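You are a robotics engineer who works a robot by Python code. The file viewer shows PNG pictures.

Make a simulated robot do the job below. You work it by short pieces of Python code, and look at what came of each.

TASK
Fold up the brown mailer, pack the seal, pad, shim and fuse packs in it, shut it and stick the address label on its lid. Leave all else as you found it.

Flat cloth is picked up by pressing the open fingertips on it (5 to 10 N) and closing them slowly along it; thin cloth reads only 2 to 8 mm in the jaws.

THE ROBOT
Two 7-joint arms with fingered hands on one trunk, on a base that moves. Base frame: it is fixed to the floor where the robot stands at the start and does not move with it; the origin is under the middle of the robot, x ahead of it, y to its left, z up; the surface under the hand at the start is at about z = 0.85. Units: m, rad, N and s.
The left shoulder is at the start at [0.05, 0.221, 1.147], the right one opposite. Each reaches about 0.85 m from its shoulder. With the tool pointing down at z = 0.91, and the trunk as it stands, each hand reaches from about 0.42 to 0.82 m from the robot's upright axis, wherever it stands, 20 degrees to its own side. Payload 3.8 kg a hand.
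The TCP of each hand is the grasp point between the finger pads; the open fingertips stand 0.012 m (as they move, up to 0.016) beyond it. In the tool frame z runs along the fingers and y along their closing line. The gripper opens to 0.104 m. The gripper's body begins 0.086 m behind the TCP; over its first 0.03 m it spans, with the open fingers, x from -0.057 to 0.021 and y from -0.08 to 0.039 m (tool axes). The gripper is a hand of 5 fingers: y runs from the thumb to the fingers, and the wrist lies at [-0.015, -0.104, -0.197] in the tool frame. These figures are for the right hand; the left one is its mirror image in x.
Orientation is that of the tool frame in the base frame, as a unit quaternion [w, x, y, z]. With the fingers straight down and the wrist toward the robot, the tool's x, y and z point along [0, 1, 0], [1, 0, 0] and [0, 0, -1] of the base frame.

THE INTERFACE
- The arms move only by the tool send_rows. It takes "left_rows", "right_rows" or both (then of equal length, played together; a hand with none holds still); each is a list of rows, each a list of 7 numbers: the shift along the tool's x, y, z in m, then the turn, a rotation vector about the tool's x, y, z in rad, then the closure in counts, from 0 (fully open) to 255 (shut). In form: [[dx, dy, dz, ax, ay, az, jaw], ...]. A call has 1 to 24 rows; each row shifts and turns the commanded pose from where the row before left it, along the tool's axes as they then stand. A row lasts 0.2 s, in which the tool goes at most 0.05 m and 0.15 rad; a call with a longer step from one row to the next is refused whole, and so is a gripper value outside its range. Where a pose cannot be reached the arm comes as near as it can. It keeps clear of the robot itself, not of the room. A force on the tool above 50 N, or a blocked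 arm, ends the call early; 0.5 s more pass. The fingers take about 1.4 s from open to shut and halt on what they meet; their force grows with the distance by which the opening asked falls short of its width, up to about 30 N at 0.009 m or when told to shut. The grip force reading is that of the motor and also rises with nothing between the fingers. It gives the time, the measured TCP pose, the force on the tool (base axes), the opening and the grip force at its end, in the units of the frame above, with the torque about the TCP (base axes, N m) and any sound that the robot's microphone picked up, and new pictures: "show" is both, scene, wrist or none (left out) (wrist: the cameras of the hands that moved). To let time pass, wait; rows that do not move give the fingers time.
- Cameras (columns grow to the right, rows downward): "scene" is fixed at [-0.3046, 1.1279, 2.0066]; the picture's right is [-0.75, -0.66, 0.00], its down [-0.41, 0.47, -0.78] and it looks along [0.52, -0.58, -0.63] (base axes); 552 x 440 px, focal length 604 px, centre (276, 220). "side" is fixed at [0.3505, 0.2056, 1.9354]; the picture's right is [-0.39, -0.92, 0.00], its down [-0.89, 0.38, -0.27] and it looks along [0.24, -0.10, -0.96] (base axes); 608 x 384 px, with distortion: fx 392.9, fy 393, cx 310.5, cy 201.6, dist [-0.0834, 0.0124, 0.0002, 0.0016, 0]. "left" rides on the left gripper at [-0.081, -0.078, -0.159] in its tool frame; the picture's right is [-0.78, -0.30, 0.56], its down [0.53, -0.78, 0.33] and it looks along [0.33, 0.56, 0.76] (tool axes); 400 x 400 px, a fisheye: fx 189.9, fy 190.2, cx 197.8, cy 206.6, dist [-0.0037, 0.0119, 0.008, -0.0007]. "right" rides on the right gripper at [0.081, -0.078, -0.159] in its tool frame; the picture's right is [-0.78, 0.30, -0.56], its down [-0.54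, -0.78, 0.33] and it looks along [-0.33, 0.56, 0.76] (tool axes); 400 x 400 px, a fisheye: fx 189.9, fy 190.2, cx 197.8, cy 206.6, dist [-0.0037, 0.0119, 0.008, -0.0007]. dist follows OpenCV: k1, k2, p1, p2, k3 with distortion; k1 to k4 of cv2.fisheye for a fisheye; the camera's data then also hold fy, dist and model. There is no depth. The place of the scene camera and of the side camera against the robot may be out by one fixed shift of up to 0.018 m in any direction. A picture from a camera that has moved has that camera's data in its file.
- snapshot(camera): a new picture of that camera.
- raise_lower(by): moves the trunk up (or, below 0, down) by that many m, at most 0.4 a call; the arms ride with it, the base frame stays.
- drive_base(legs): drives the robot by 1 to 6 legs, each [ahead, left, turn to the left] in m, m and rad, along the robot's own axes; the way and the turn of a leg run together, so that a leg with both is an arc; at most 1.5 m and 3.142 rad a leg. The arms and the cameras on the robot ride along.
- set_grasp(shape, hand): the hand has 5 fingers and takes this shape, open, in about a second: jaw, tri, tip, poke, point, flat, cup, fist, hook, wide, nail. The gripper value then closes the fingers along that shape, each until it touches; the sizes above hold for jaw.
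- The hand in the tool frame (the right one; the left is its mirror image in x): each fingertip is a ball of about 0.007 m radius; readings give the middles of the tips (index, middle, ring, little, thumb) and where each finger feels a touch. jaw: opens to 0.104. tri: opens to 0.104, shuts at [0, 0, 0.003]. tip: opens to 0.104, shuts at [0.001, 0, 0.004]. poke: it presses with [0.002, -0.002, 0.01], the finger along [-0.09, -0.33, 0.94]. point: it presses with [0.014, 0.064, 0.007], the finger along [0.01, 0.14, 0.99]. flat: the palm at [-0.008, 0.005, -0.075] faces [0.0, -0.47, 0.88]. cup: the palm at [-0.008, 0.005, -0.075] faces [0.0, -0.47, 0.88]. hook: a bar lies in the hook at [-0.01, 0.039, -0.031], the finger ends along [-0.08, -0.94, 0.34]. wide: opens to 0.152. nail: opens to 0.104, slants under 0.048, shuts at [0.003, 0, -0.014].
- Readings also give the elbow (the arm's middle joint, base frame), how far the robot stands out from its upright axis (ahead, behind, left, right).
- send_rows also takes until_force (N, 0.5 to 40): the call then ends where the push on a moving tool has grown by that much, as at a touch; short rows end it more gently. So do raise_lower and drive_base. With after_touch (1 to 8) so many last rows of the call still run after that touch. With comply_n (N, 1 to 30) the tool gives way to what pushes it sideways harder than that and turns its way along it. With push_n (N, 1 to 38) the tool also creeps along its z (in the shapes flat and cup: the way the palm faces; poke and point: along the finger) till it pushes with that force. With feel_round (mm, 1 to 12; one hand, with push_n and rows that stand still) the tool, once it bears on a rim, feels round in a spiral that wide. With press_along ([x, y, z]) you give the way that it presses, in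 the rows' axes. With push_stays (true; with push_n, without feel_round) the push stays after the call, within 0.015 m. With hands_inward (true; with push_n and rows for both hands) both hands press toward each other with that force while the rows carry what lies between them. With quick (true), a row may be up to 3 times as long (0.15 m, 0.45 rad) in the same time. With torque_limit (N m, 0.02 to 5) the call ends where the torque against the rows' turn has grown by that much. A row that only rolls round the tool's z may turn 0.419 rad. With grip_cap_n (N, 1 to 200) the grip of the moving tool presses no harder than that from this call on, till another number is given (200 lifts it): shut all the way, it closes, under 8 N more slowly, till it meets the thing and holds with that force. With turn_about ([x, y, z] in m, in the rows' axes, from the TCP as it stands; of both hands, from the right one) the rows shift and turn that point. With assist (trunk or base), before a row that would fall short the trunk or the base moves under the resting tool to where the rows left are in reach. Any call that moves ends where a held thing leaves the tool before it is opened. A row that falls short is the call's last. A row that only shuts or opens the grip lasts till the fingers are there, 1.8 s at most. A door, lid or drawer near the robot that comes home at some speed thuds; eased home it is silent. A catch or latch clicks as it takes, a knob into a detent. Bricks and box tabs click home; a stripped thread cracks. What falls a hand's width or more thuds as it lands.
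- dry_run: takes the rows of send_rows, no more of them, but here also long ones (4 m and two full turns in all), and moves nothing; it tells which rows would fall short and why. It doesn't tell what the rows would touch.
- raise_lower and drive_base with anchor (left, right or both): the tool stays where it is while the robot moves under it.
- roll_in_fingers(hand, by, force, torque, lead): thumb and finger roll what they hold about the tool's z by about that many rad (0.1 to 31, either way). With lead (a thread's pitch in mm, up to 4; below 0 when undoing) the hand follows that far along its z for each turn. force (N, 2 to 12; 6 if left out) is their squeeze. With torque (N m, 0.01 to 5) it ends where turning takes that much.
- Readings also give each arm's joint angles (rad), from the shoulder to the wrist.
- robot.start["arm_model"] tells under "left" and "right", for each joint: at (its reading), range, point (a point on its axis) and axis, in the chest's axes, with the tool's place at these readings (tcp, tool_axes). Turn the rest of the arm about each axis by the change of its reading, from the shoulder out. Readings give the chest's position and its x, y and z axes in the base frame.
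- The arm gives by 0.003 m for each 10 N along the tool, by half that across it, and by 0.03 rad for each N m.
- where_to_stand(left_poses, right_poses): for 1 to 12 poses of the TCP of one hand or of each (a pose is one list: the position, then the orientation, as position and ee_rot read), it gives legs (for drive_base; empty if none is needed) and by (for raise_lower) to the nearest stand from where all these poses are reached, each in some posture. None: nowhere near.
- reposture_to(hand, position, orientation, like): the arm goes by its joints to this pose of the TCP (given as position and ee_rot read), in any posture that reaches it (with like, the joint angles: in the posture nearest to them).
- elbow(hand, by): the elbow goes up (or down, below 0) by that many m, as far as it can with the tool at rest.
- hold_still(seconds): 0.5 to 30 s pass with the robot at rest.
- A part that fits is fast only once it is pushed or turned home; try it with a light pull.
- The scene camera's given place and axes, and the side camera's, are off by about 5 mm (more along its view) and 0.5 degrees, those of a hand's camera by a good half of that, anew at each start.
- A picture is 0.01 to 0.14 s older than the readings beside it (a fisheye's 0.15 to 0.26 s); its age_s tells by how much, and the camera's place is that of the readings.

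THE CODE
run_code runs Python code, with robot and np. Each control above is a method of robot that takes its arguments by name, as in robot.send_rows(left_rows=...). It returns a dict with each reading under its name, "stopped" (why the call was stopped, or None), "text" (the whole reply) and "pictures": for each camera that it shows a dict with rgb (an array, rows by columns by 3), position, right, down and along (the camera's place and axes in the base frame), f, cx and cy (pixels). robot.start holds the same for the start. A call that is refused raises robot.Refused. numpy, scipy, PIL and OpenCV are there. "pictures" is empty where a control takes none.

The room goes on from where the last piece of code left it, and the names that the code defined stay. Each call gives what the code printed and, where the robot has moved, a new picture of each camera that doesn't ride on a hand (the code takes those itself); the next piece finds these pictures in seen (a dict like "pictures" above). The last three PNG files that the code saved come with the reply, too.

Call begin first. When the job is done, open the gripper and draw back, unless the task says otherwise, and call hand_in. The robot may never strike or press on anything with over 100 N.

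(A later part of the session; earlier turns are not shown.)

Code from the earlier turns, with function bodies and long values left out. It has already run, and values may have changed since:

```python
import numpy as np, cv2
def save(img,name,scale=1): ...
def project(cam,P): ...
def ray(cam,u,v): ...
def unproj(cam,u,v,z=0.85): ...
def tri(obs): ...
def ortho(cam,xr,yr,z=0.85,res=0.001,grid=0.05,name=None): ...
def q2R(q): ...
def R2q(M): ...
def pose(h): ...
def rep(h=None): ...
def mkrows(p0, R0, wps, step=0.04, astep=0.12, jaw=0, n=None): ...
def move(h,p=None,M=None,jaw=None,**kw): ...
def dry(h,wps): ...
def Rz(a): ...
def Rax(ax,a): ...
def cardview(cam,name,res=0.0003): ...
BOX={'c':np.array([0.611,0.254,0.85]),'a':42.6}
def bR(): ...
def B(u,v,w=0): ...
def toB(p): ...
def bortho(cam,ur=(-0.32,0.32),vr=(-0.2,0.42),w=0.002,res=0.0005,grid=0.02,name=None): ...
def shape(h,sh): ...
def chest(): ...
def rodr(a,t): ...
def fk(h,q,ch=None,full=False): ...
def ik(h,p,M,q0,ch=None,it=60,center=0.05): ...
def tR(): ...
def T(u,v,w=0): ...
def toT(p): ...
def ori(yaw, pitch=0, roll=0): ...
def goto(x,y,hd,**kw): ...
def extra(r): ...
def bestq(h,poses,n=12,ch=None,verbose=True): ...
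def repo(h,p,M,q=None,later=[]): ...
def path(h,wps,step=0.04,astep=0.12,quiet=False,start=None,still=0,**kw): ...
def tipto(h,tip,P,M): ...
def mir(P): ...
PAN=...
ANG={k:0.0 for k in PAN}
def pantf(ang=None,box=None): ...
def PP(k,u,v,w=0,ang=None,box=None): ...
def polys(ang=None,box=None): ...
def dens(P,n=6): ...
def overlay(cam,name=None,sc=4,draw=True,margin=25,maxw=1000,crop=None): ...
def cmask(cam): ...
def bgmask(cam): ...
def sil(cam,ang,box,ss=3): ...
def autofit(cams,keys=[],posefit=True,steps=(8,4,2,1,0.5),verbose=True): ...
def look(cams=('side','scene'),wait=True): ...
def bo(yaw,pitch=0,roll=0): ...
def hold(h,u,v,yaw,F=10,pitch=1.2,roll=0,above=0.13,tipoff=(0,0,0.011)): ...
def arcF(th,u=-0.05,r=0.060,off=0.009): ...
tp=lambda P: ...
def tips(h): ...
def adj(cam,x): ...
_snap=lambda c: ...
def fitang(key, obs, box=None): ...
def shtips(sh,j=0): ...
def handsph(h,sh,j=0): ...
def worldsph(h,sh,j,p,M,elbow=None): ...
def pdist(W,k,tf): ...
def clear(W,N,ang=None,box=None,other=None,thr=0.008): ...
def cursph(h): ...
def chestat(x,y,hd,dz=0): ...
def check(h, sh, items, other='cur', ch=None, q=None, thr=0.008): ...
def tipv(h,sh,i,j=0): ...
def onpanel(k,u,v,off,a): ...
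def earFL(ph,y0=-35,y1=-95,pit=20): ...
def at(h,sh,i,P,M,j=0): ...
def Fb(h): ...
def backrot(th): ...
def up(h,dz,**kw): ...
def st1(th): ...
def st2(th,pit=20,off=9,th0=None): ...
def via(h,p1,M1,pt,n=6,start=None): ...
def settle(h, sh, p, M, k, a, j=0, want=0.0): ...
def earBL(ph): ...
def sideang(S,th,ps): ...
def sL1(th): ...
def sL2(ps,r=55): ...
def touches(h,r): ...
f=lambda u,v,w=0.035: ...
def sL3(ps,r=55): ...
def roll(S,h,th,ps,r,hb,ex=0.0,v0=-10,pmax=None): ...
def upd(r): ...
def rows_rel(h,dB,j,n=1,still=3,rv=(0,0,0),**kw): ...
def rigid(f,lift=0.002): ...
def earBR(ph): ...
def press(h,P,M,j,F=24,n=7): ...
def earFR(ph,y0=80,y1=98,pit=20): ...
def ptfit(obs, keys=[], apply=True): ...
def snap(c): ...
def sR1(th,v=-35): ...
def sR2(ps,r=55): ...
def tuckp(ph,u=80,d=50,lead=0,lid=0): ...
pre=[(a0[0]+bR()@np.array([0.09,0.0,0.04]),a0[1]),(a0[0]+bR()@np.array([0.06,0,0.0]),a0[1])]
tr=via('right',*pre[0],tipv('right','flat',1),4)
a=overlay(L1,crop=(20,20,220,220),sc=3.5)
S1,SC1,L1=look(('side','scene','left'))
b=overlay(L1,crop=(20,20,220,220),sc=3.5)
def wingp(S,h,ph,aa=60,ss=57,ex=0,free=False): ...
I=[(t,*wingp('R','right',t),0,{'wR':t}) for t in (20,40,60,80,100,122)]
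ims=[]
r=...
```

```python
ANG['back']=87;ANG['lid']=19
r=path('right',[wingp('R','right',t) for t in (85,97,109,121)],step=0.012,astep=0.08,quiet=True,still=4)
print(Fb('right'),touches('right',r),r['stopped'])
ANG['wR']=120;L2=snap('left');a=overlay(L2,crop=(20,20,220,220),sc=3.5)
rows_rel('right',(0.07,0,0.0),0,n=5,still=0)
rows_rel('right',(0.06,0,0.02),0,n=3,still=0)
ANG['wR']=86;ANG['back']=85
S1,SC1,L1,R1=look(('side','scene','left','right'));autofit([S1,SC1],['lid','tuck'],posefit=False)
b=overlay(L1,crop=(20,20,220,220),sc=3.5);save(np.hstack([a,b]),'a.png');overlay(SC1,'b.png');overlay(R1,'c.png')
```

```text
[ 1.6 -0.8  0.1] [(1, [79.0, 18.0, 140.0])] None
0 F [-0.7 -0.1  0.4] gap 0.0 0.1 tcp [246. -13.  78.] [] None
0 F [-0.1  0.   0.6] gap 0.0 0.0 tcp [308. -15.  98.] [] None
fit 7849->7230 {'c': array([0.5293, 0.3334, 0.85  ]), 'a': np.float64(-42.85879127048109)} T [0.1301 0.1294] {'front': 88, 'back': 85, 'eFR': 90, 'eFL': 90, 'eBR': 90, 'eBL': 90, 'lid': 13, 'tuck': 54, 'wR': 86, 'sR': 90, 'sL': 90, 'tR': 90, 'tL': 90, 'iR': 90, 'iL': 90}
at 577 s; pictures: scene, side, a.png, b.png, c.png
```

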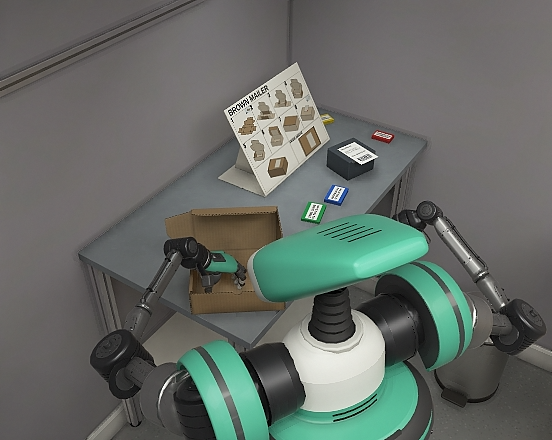

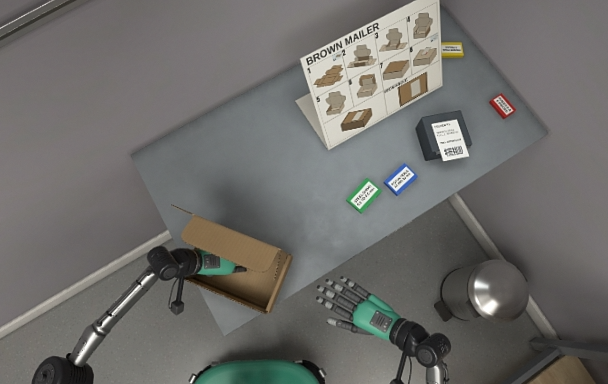

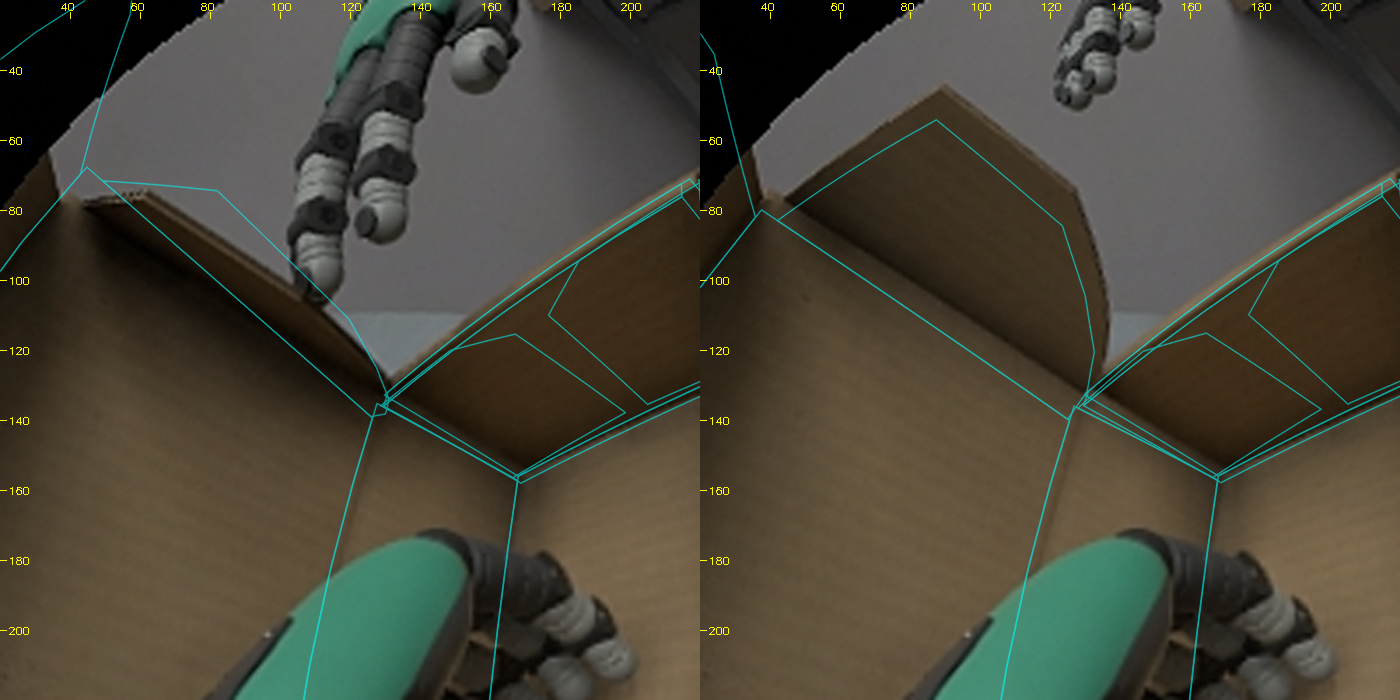

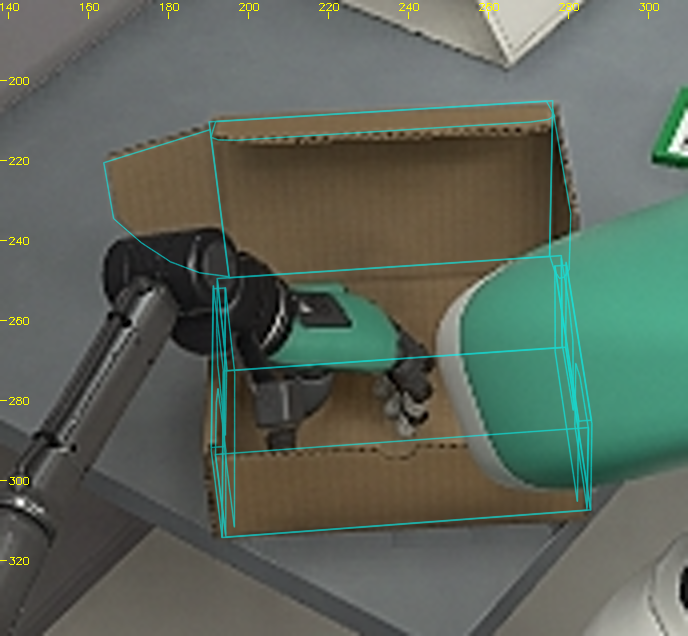

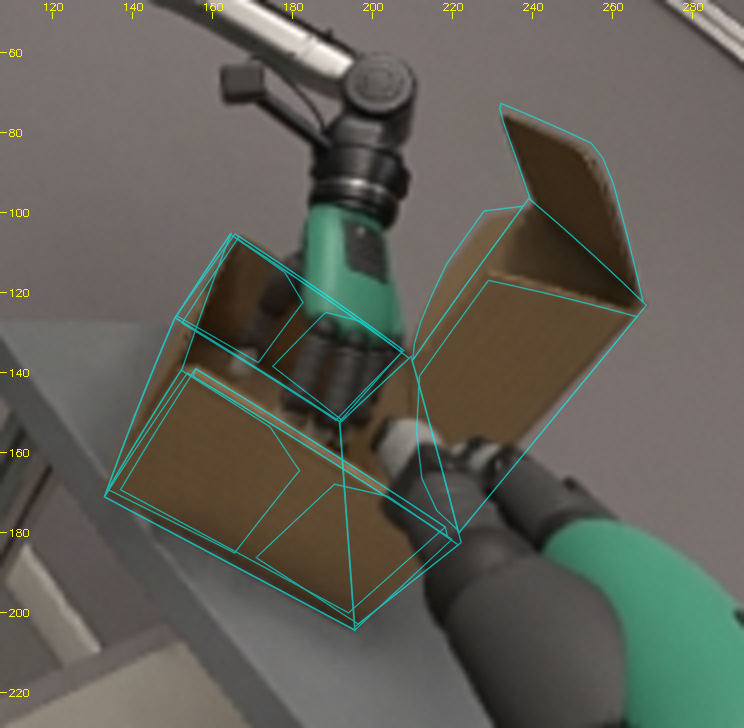

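```python
ANG['wR']=83;ANG['tuck']=55
p,Mc=pose('left')
w=[(p+[0,0,0.02],Mc,100),(p+bR()@np.array([0.0,-0.015,0.09]),Mc,100),(B(-0.035,-0.07,0.115),bo(-30,0),120),(B(-0.035,-0.079,0.11),bo(0,0),120),(B(-0.035,-0.079,0.052),bo(0,0),120)]
check('left','jaw',[(i,*x,{}) for i,x in enumerate(w)],thr=0.015)
c0=toT(BOX['c']);a0=BOX['a']-8.3;g=toB(w[-1][0]);Mc=w[-1][1]
c1=np.array([0.13,0.115,0]);a1=5
txt=dry('left',w+[rigid(0.5),rigid(1)]);print(txt)
print(dry('right',[(T(0.36,-0.2,0.2),ori(10))]))
```

```text
0 ik 0.77 ['tL-th 13', 'iL-th 13']
1 ik 0.78 ['tuck-flange 7']
2 ik 0.68 []
3 ik 0.54 []
4 ik 0.57 []
every row is in reach
left fingertips at the last pose, as now bent (base frame): [[0.471, 0.35, 0.886], [0.469, 0.368, 0.885], [0.465, 0.384, 0.889], [0.465, 0.399, 0.901], [0.392, 0.341, 0.888]]
every row is in reach
right fingertips at the last pose, as now bent (base frame): [[0.33, 0.087, 1.075], [0.344, 0.066, 1.069], [0.34, 0.043, 1.074], [0.321, 0.018, 1.086], [0.286, 0.108, 1.097]]
at 577 s; pictures: scene, side
```

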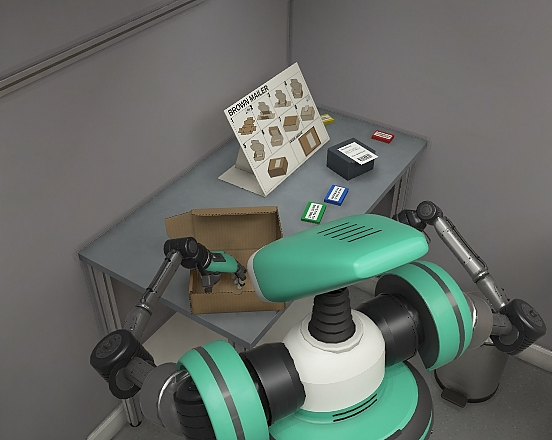

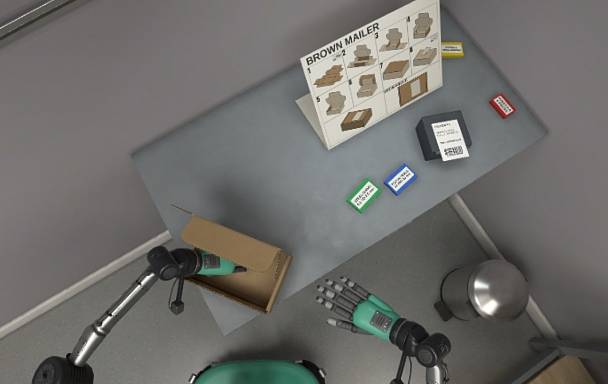

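```python
path('right',[(T(0.36,-0.2,0.2),ori(10))],step=0.03,quiet=True);shape('right','jaw')
path('left',w[:1],step=0.01,quiet=True)
path('left',w[1:4],step=0.02,quiet=True)
L1=look(('left',))[0];overlay(L1,'a.png')
r=path('left',w[4:],step=0.015,until_force=3,quiet=True);print(r['stopped'])
r=rows_rel('left',(0,0,0),255,still=2,grip_cap_n=22)
p,Mc=pose('left');g=toB(p)
path('left',[rigid(f) for f in np.linspace(0.1,1,10)],step=0.008,astep=0.04,quiet=True)
BOX['c']=T(*c1);BOX['a']=8.3+a1
rows_rel('left',(0,0,-0.002),255,still=1)
rows_rel('left',(0,0,0),130,still=1,grip_cap_n=200)
rows_rel('left',(0,-0.005,0.07),130,n=4,still=0)
S1,SC1,L1,R1=look(('side','scene','left','right'));autofit([S1,SC1],['lid']);overlay(L1,'b.png');overlay(S1,'c.png')
```

```text
None
255 F [ 0.1 -0.1  0. ] gap 0.0 21.9 tcp [-36. -78.  51.] [(0, [-35.0, -76.0, 47.0]), (1, [-43.0, -76.0, 48.0]), (2, [-61.0, -81.0, 52.0]), (4, [-35.0, -80.0, 48.0])] None
255 F [ 0.9 -1.  -0.2] gap 0.0 22.5 tcp [-35. -79.  52.] [(0, [-30.0, -78.0, 48.0]), (1, [-45.0, -79.0, 49.0]), (2, [-61.0, -83.0, 53.0]), (4, [-37.0, -82.0, 49.0])] None
130 F [-0.   0.   0.1] gap 0.0505 0.2 tcp [-35. -79.  52.] [] None
130 F [0.5 0.7 0.3] gap 0.0505 0.0 tcp [-36. -84. 123.] [] None
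fit 9753->7367 {'c': array([0.5131, 0.3475, 0.85  ]), 'a': np.float64(21.700000000000003)} T [0.1139 0.1153] {'front': 88, 'back': 85, 'eFR': 90, 'eFL': 90, 'eBR': 90, 'eBL': 90, 'lid': 13, 'tuck': 55, 'wR': 83, 'sR': 90, 'sL': 90, 'tR': 90, 'tL': 90, 'iR': 90, 'iL': 90}
at 602 s; pictures: scene, side, a.png, b.png, c.png
```

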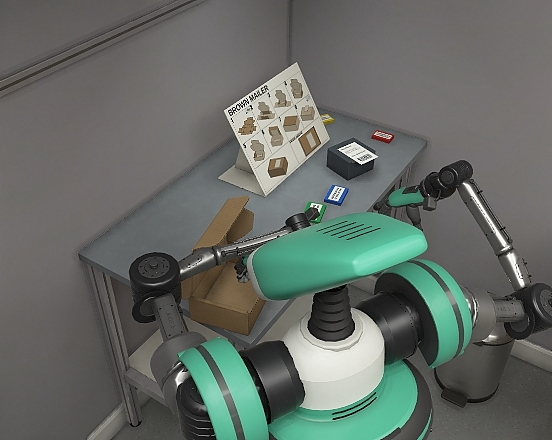

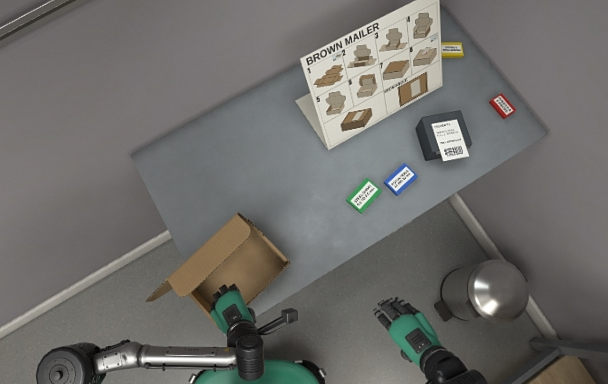

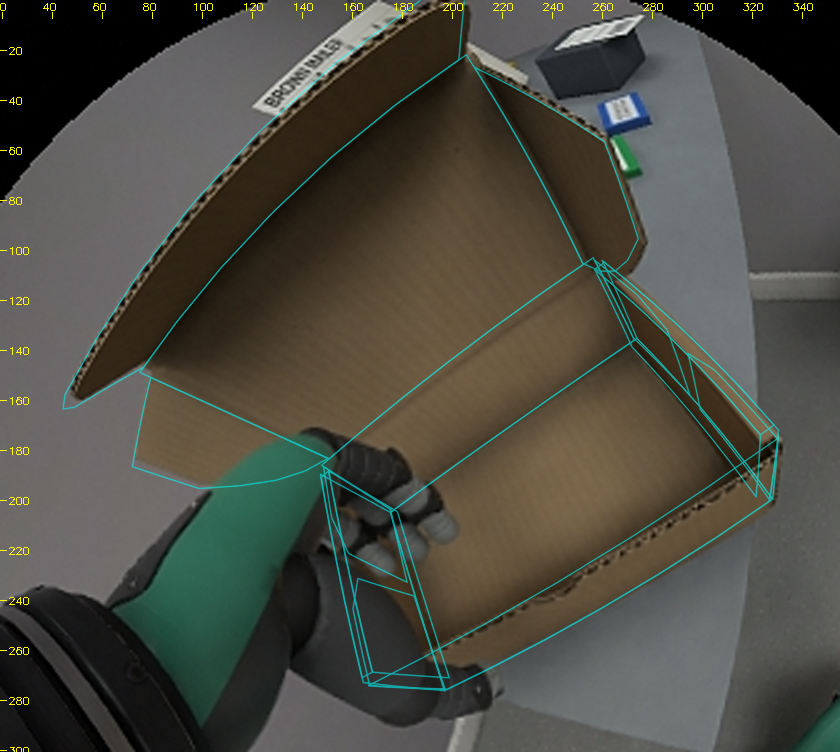

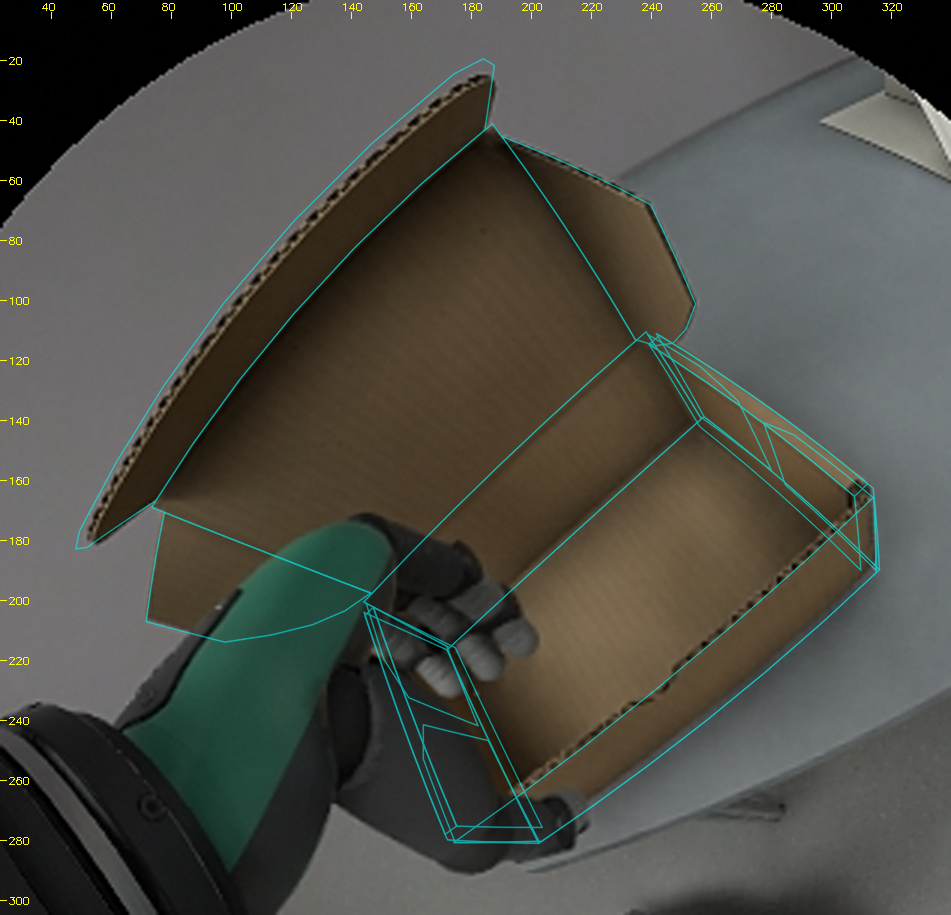

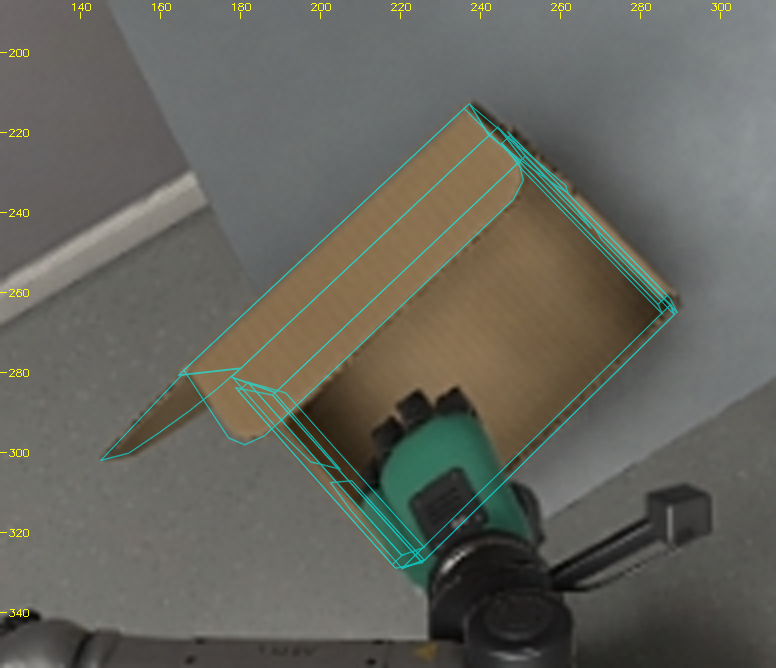

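```python
ANG['wR']=81;ANG['tuck']=57
def mind(W,ang,skip=('floor',)):
    tf=pantf(ang);return min((pdist(W,k,tf).min(),k) for k in PAN if k not in skip)
res=[]
for yaw in (30,45,60,75):
  for roll_ in (0,-8,-16):
    for u in (-0.03,-0.01,0.01):
      for v in (-0.015,0,0.015):
        M=bo(yaw,1.5,roll_);W,N=worldsph('right','jaw',60,B(u,v,0.012),M)
        res.append((min(mind(W,dict(ANG,lid=24,back=88)),mind(W,dict(ANG,lid=18,wL=128,back=88))),yaw,roll_,u,v))
res.sort(key=lambda a:-a[0][0])
for x in res[:6]: print(x)
```

```text
((np.float64(0.006552467026486837), 'front'), 45, -16, -0.01, 0)
((np.float64(0.006552467026486796), 'front'), 45, -16, -0.03, 0)
((np.float64(0.0065524670264867505), 'front'), 45, -16, 0.01, 0)
((np.float64(0.003521907232289891), 'front'), 30, -8, -0.01, 0)
((np.float64(0.0035219072322898526), 'front'), 30, -8, -0.03, 0)
((np.float64(0.003521907232289804), 'front'), 30, -8, 0.01, 0)
at 602 s; pictures: none, as the robot has not moved
```

```python
ANG['lid']=14
def wingL(ph,free=False,lid=None):
    old=ANG['lid'],ANG['back']
    if lid is not None: ANG['lid']=lid;ANG['back']=87
    w=wingp('L','left',ph,aa=58,ss=57,free=free);ANG['lid'],ANG['back']=old
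    return w
a0=wingL(-22,True)
preL=(a0[0]+bR()@np.array([-0.08,0,0.01]),a0[1])
w=[(B(-0.10,-0.08,0.15),bo(-50,0),130),(B(-0.22,-0.02,0.17),bo(-85,10),130),(B(-0.34,0.05,0.13),bo(-100,20),130)]
check('left','jaw',[(i,*x,{}) for i,x in enumerate(w)],thr=0.02)
txt=dry('left',w+[preL,a0,wingL(60,lid=19),wingL(125,lid=17)]);print(txt)
Mh=bo(45,1.6,-16);ph=B(0.0,0.003,0.012)
wr=[(ph+bR()@np.array([0.03,-0.04,0.10]),Mh,70),(ph+bR()@np.array([0.0,-0.015,0.075]),Mh,70),(ph+[0,0,0.04],Mh,70),(ph+[0,0,0.012],Mh,70)]
check('right','jaw',[(i,*x,{}) for i,x in enumerate(wr)],other=None,thr=0.015);print(dry('right',wr))
```

```text
0 ik 0.33 []
1 ik FAIL 0.058 []
2 ik 0.10 []
left hand would fall short: row 2, 3, 4 (row 2: joint 4 at its end (1 is at the shoulder); short by 0.043 m and 0.192 rad; another posture of the arm reaches the last pose; with assist the robot looks for a place from which the rows are in reach)
left fingertips at the last pose, as now bent (base frame): [[0.45, 0.474, 0.937], [0.464, 0.483, 0.937], [0.477, 0.492, 0.941], [0.489, 0.502, 0.953], [0.421, 0.529, 0.915]]
0 ik 0.17 []
1 ik 0.10 []
2 ik 0.02 ['lid-f3 13']
3 ik FAIL 0.016 ['floor-tip4 10', 'front-th 11', 'back-tip3 14', 'TABLE-tip4 12']
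every row is in reach
right fingertips at the last pose, as now bent (base frame): [[0.532, 0.408, 0.873], [0.548, 0.401, 0.877], [0.561, 0.395, 0.885], [0.569, 0.388, 0.907], [0.491, 0.296, 0.872]]
at 602 s; pictures: scene, side
```

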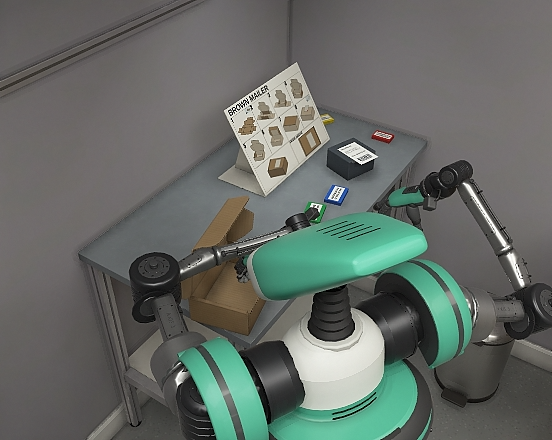

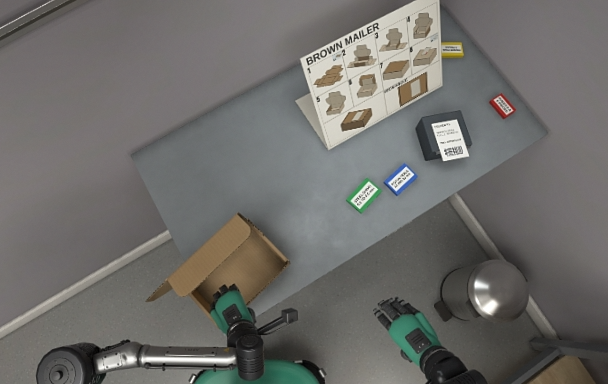

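```python
p=B(-0.22,-0.47);ch=chestat(p[0],p[1],BOX['a']-25,-0.04)
bestq('left',[preL,a0,wingL(60,lid=19),wingL(125,lid=17)],ch=ch,n=6);bestq('right',[x[:2] for x in wr],ch=ch,n=6)
up('left',0.03)
goto(p[0],p[1],BOX['a']-25);upd(robot.raise_lower(by=-0.04))
S1,SC1,L1,R1=look(('side','scene','left','right'));overlay(L1,'b.png');rep()
```

```text
bestq (np.float64(-0.2382127926310318), np.float64(6.521155588856701e-16), array([ 0.7362,  1.0721, -0.3143,  1.3862,  2.046 , -1.5105, -1.2177]), array([0.176 , 0.8411, 1.0304]))
bestq (np.float64(-0.538019482152728), np.float64(6.658352211702983e-16), array([ 1.3575,  0.7777, -1.1485,  1.9753,  1.2551, -1.1306, -0.1783]), array([ 0.2315, -0.0441,  1.0724]))
[-0.0039, 0.3766, -0.063] None
left p [0.4312 0.2696 0.9636] z [-0. -0. -1.] y [ 0.87  0.5  -0.  ] F [-1.0, 0.0, -0.3] gap 0.0505 gf 0.0
right p [ 0.336  -0.0612  1.0075] z [ 0.  0. -1.] y [0.89 0.45 0.  ] F [-0.6, 0.7, 0.3] gap 0.1018 gf 0.0
at 608 s; pictures: scene, side, b.png
```

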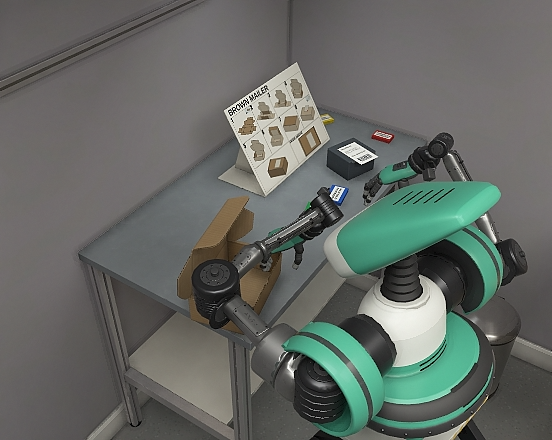

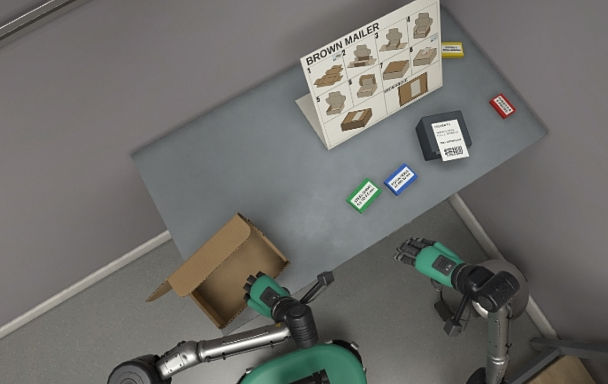

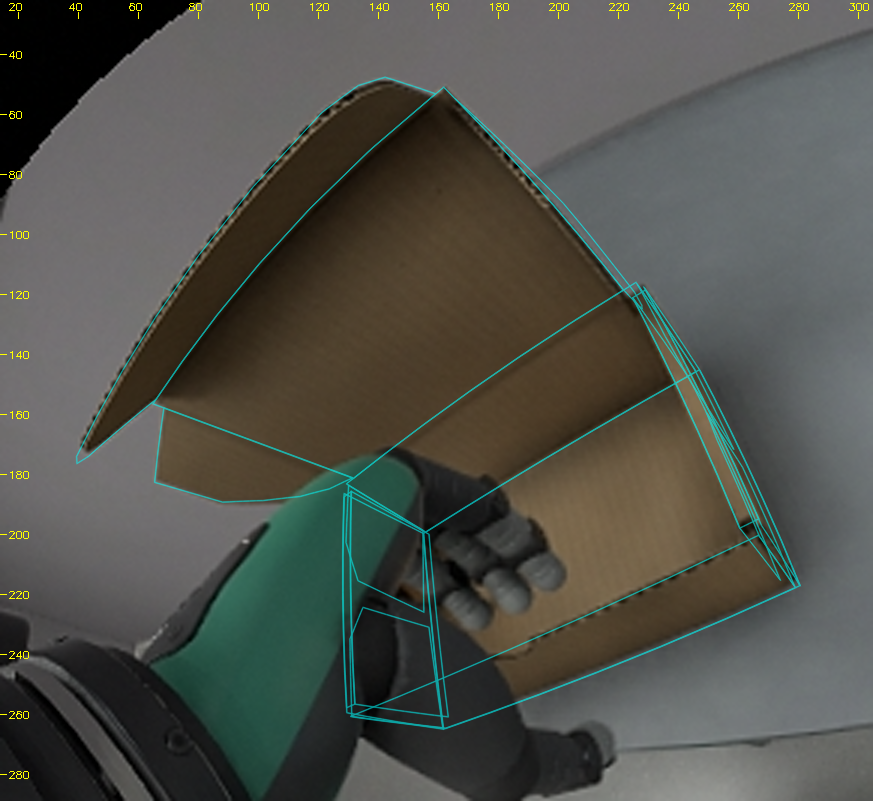

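```python
w=[(B(-0.03,-0.10,0.14),bo(-20,0),130),(B(-0.12,-0.08,0.15),bo(-55,0),130),(B(-0.24,-0.03,0.15),bo(-85,10),130),(B(-0.34,0.03,0.11),bo(-98,20),130)]
check('left','jaw',[(i,*x,{}) for i,x in enumerate(w)],thr=0.02)
txt=dry('left',w+[preL,a0,wingL(60,lid=19),wingL(125,lid=17)]);print(txt)
if txt.startswith('every'):
    path('left',w,step=0.025,quiet=True);shape('left','flat')
    txt=dry('right',wr);print(txt)
    if txt.startswith('every'):
        path('right',wr[:1],step=0.025,quiet=True)
        r=path('right',wr[1:],step=0.015,until_force=3,quiet=True);print(r['stopped'],touches('right',r))
        if not r['stopped']: press('right',ph,Mh,70,n=9)
        S1,SC1,L1,R1=look(('side','scene','left','right'));overlay(L1,'a.png');overlay(R1,'b.png')
```

```text
0 ik 0.36 []
1 ik 0.10 []
2 ik 0.19 []
3 ik 0.34 []
every row is in reach
left fingertips at the last pose, as now bent (base frame): [[0.45, 0.473, 0.937], [0.464, 0.483, 0.937], [0.477, 0.492, 0.941], [0.489, 0.502, 0.953], [0.42, 0.529, 0.916]]
every row is in reach
right fingertips at the last pose, as now bent (base frame): [[0.532, 0.405, 0.87], [0.547, 0.398, 0.874], [0.561, 0.392, 0.883], [0.569, 0.385, 0.904], [0.491, 0.293, 0.87]]
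None []
[-1.2 -1.3 20.2] [(0, [-40.0, 33.0, 3.0]), (4, [36.0, -33.0, 4.0])] [-0.27, 0.13, -0.12] None
at 627 s; pictures: scene, side, a.png, b.png
```

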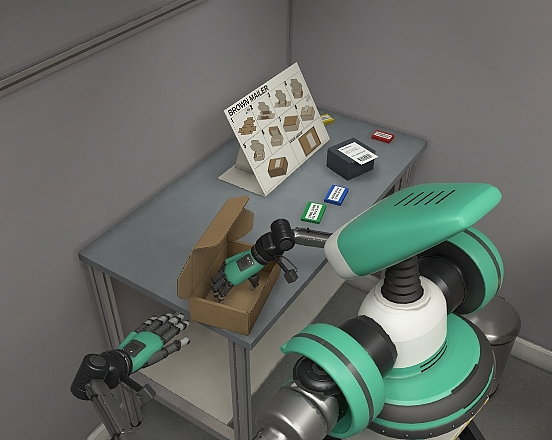

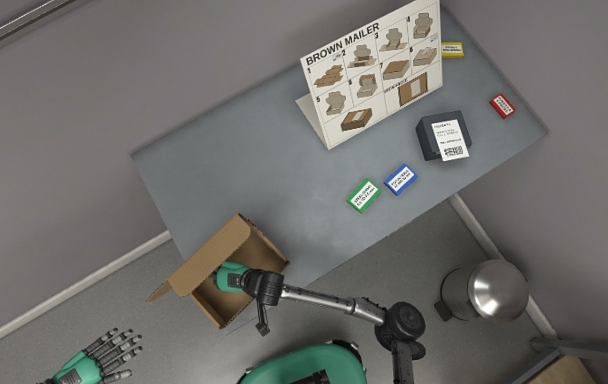

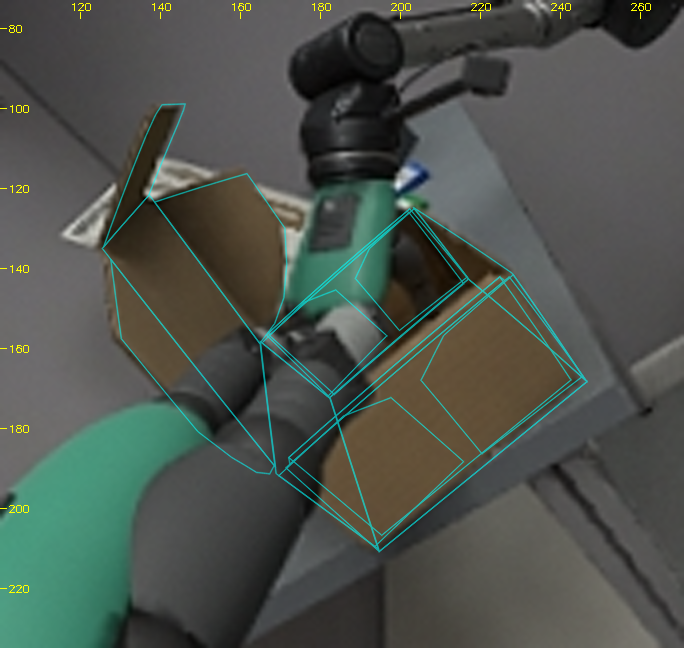

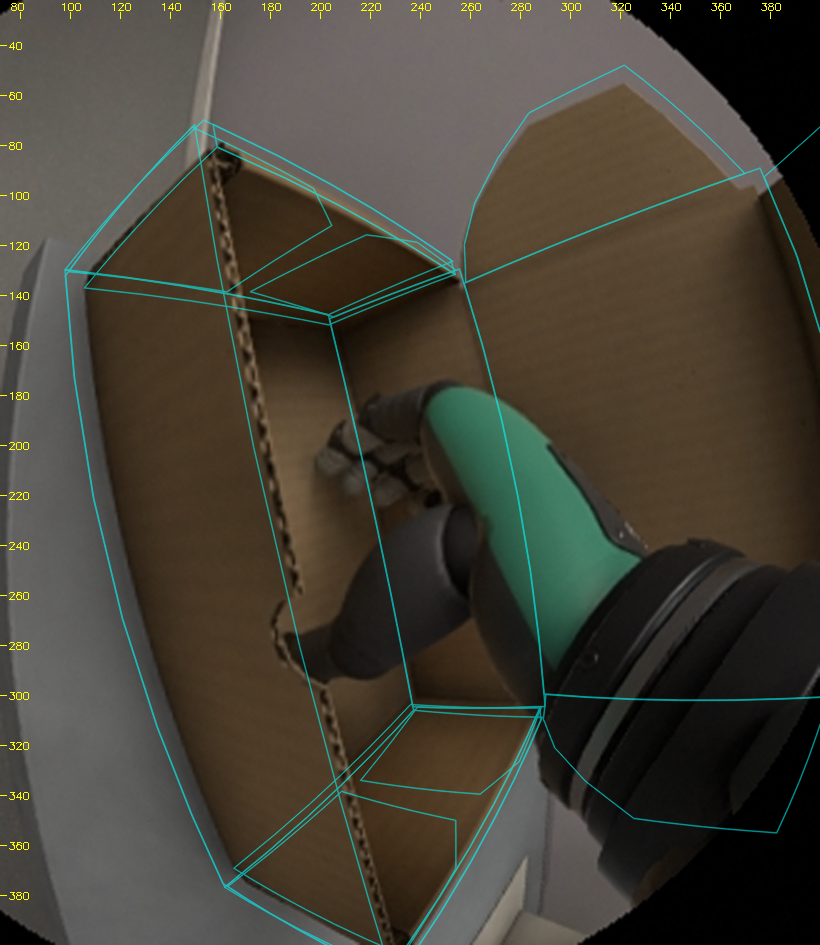

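```python
lidof=lambda t: float(np.interp(t,[0,25,70,100,128],[12,19,21,18,15]))
I=[(t,*wingL(t,lid=lidof(t)),0,{'wL':t,'lid':lidof(t),'back':87}) for t in (0,30,60,90,128)]
check('left','flat',I,thr=0.01)
path('left',[preL],step=0.02,quiet=True)
r=path('left',[a0],step=0.012,until_force=3,quiet=True);print(r['stopped'])
ims=[]
for phs in [(0,12,25,38),(52,66,78)]:
    r=path('left',[wingL(t,lid=lidof(t)) for t in phs],step=0.012,astep=0.08,quiet=True,still=3)
    print(phs[-1],Fb('left'),touches('left',r),r['stopped'])
    ANG['wL']=phs[-1];ANG['lid']=lidof(phs[-1]);ims.append(overlay(snap('right'),crop=(200,10,400,210),sc=3.5))
    t=touches('left',r)
    if not t or t[0][1][2]>152: break
save(np.hstack(ims),'a.png');overlay(snap('side'),'b.png')
```

```text
0 ik 0.48 ['wL-tip0 0']
30 ik 0.52 ['wL-tip0 0']
60 ik 0.46 ['wL-tip1 0']
90 ik 0.28 ['wL-tip1 0']
128 ik 0.20 ['wL-tip2 0']
None
38 [-0.5  3.1  0.7] [(0, [-154.0, 35.0, 134.0])] None
  SOUND> heard: click, click
78 [-1.9  1.9 -0. ] [(1, [-116.0, 18.0, 130.0])] None
at 638 s; pictures: scene, side, a.png, b.png
```

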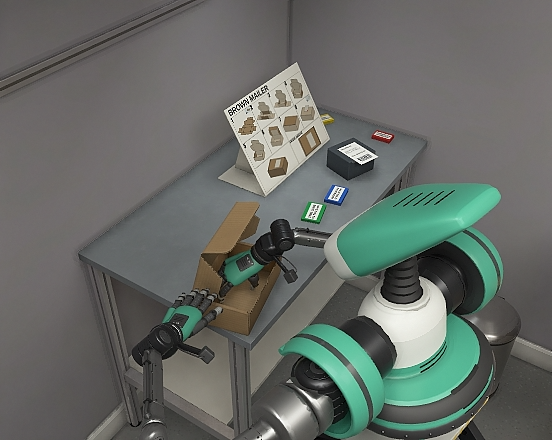

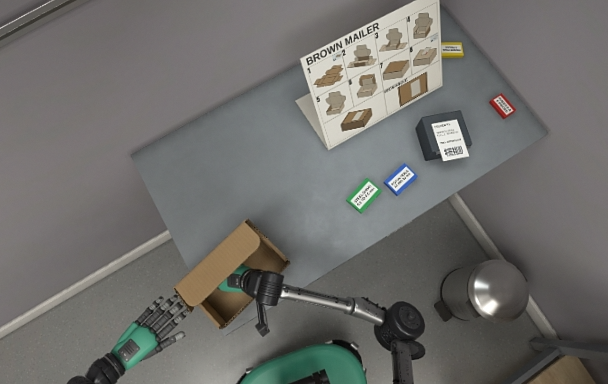

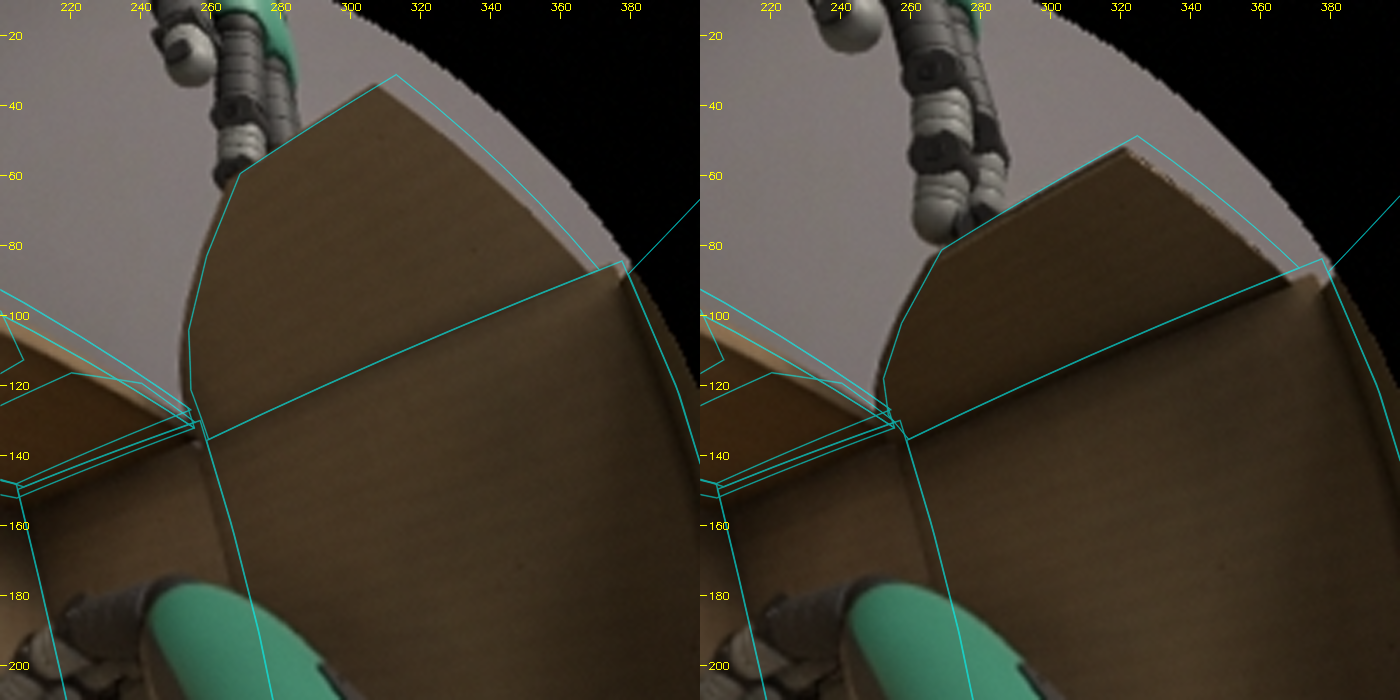

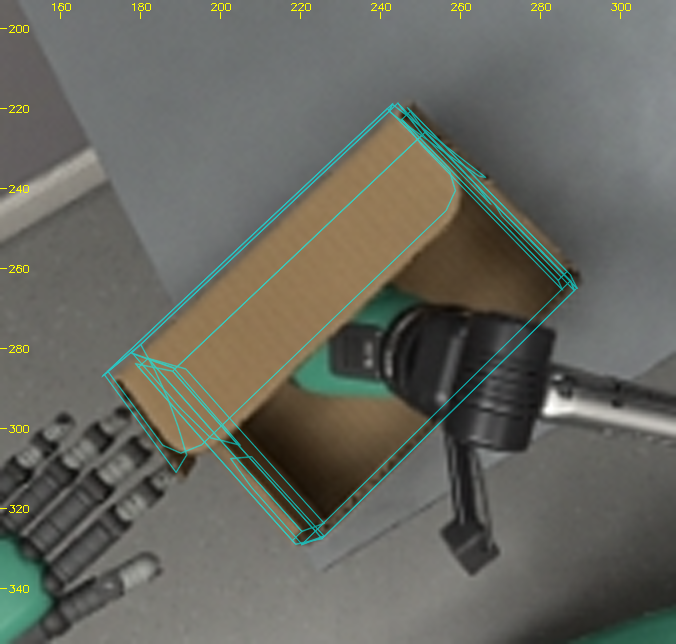

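```python
r=path('left',[wingL(t,lid=lidof(t)) for t in (90,102,115,128)],step=0.012,astep=0.08,quiet=True,still=5)
print(Fb('left'),touches('left',r),r['stopped'])
ANG['wL']=128;ANG['lid']=15;a=overlay(snap('right'),crop=(200,10,400,210),sc=3.5)
rows_rel('left',(-0.08,0,0.0),0,n=5,still=0)
rows_rel('left',(-0.06,0,0.02),0,n=3,still=0)
ANG['wL']=87;ANG['lid']=13
S1,SC1,L1,R1=look(('side','scene','left','right'));autofit([S1,SC1],['lid','tuck'],posefit=False)
b=overlay(R1,crop=(200,10,400,210),sc=3.5);save(np.hstack([a,b]),'a.png');overlay(SC1,'b.png',sc=6);overlay(S1,'c.png',sc=6)
```

```text
[-1.9 -0.4  0. ] [(1, [-74.0, 24.0, 141.0])] None
0 F [ 0.4 -0.1 -0.7] gap 0.0959 0.0 tcp [-250.  -12.   84.] [] None
0 F [0.4 0.  0.4] gap 0.0959 0.0 tcp [-309.  -12.  104.] [] None
fit 6841->6773 {'c': array([0.5131, 0.3475, 0.85  ]), 'a': np.float64(21.700000000000003)} T [0.1139 0.1153] {'front': 88, 'back': 85, 'eFR': 90, 'eFL': 90, 'eBR': 90, 'eBL': 90, 'lid': 12, 'tuck': 56, 'wR': 81, 'wL': 87, 'sR': 90, 'sL': 90, 'tR': 90, 'tL': 90, 'iR': 90, 'iL': 90}
at 645 s; pictures: scene, side, a.png, b.png, c.png
```

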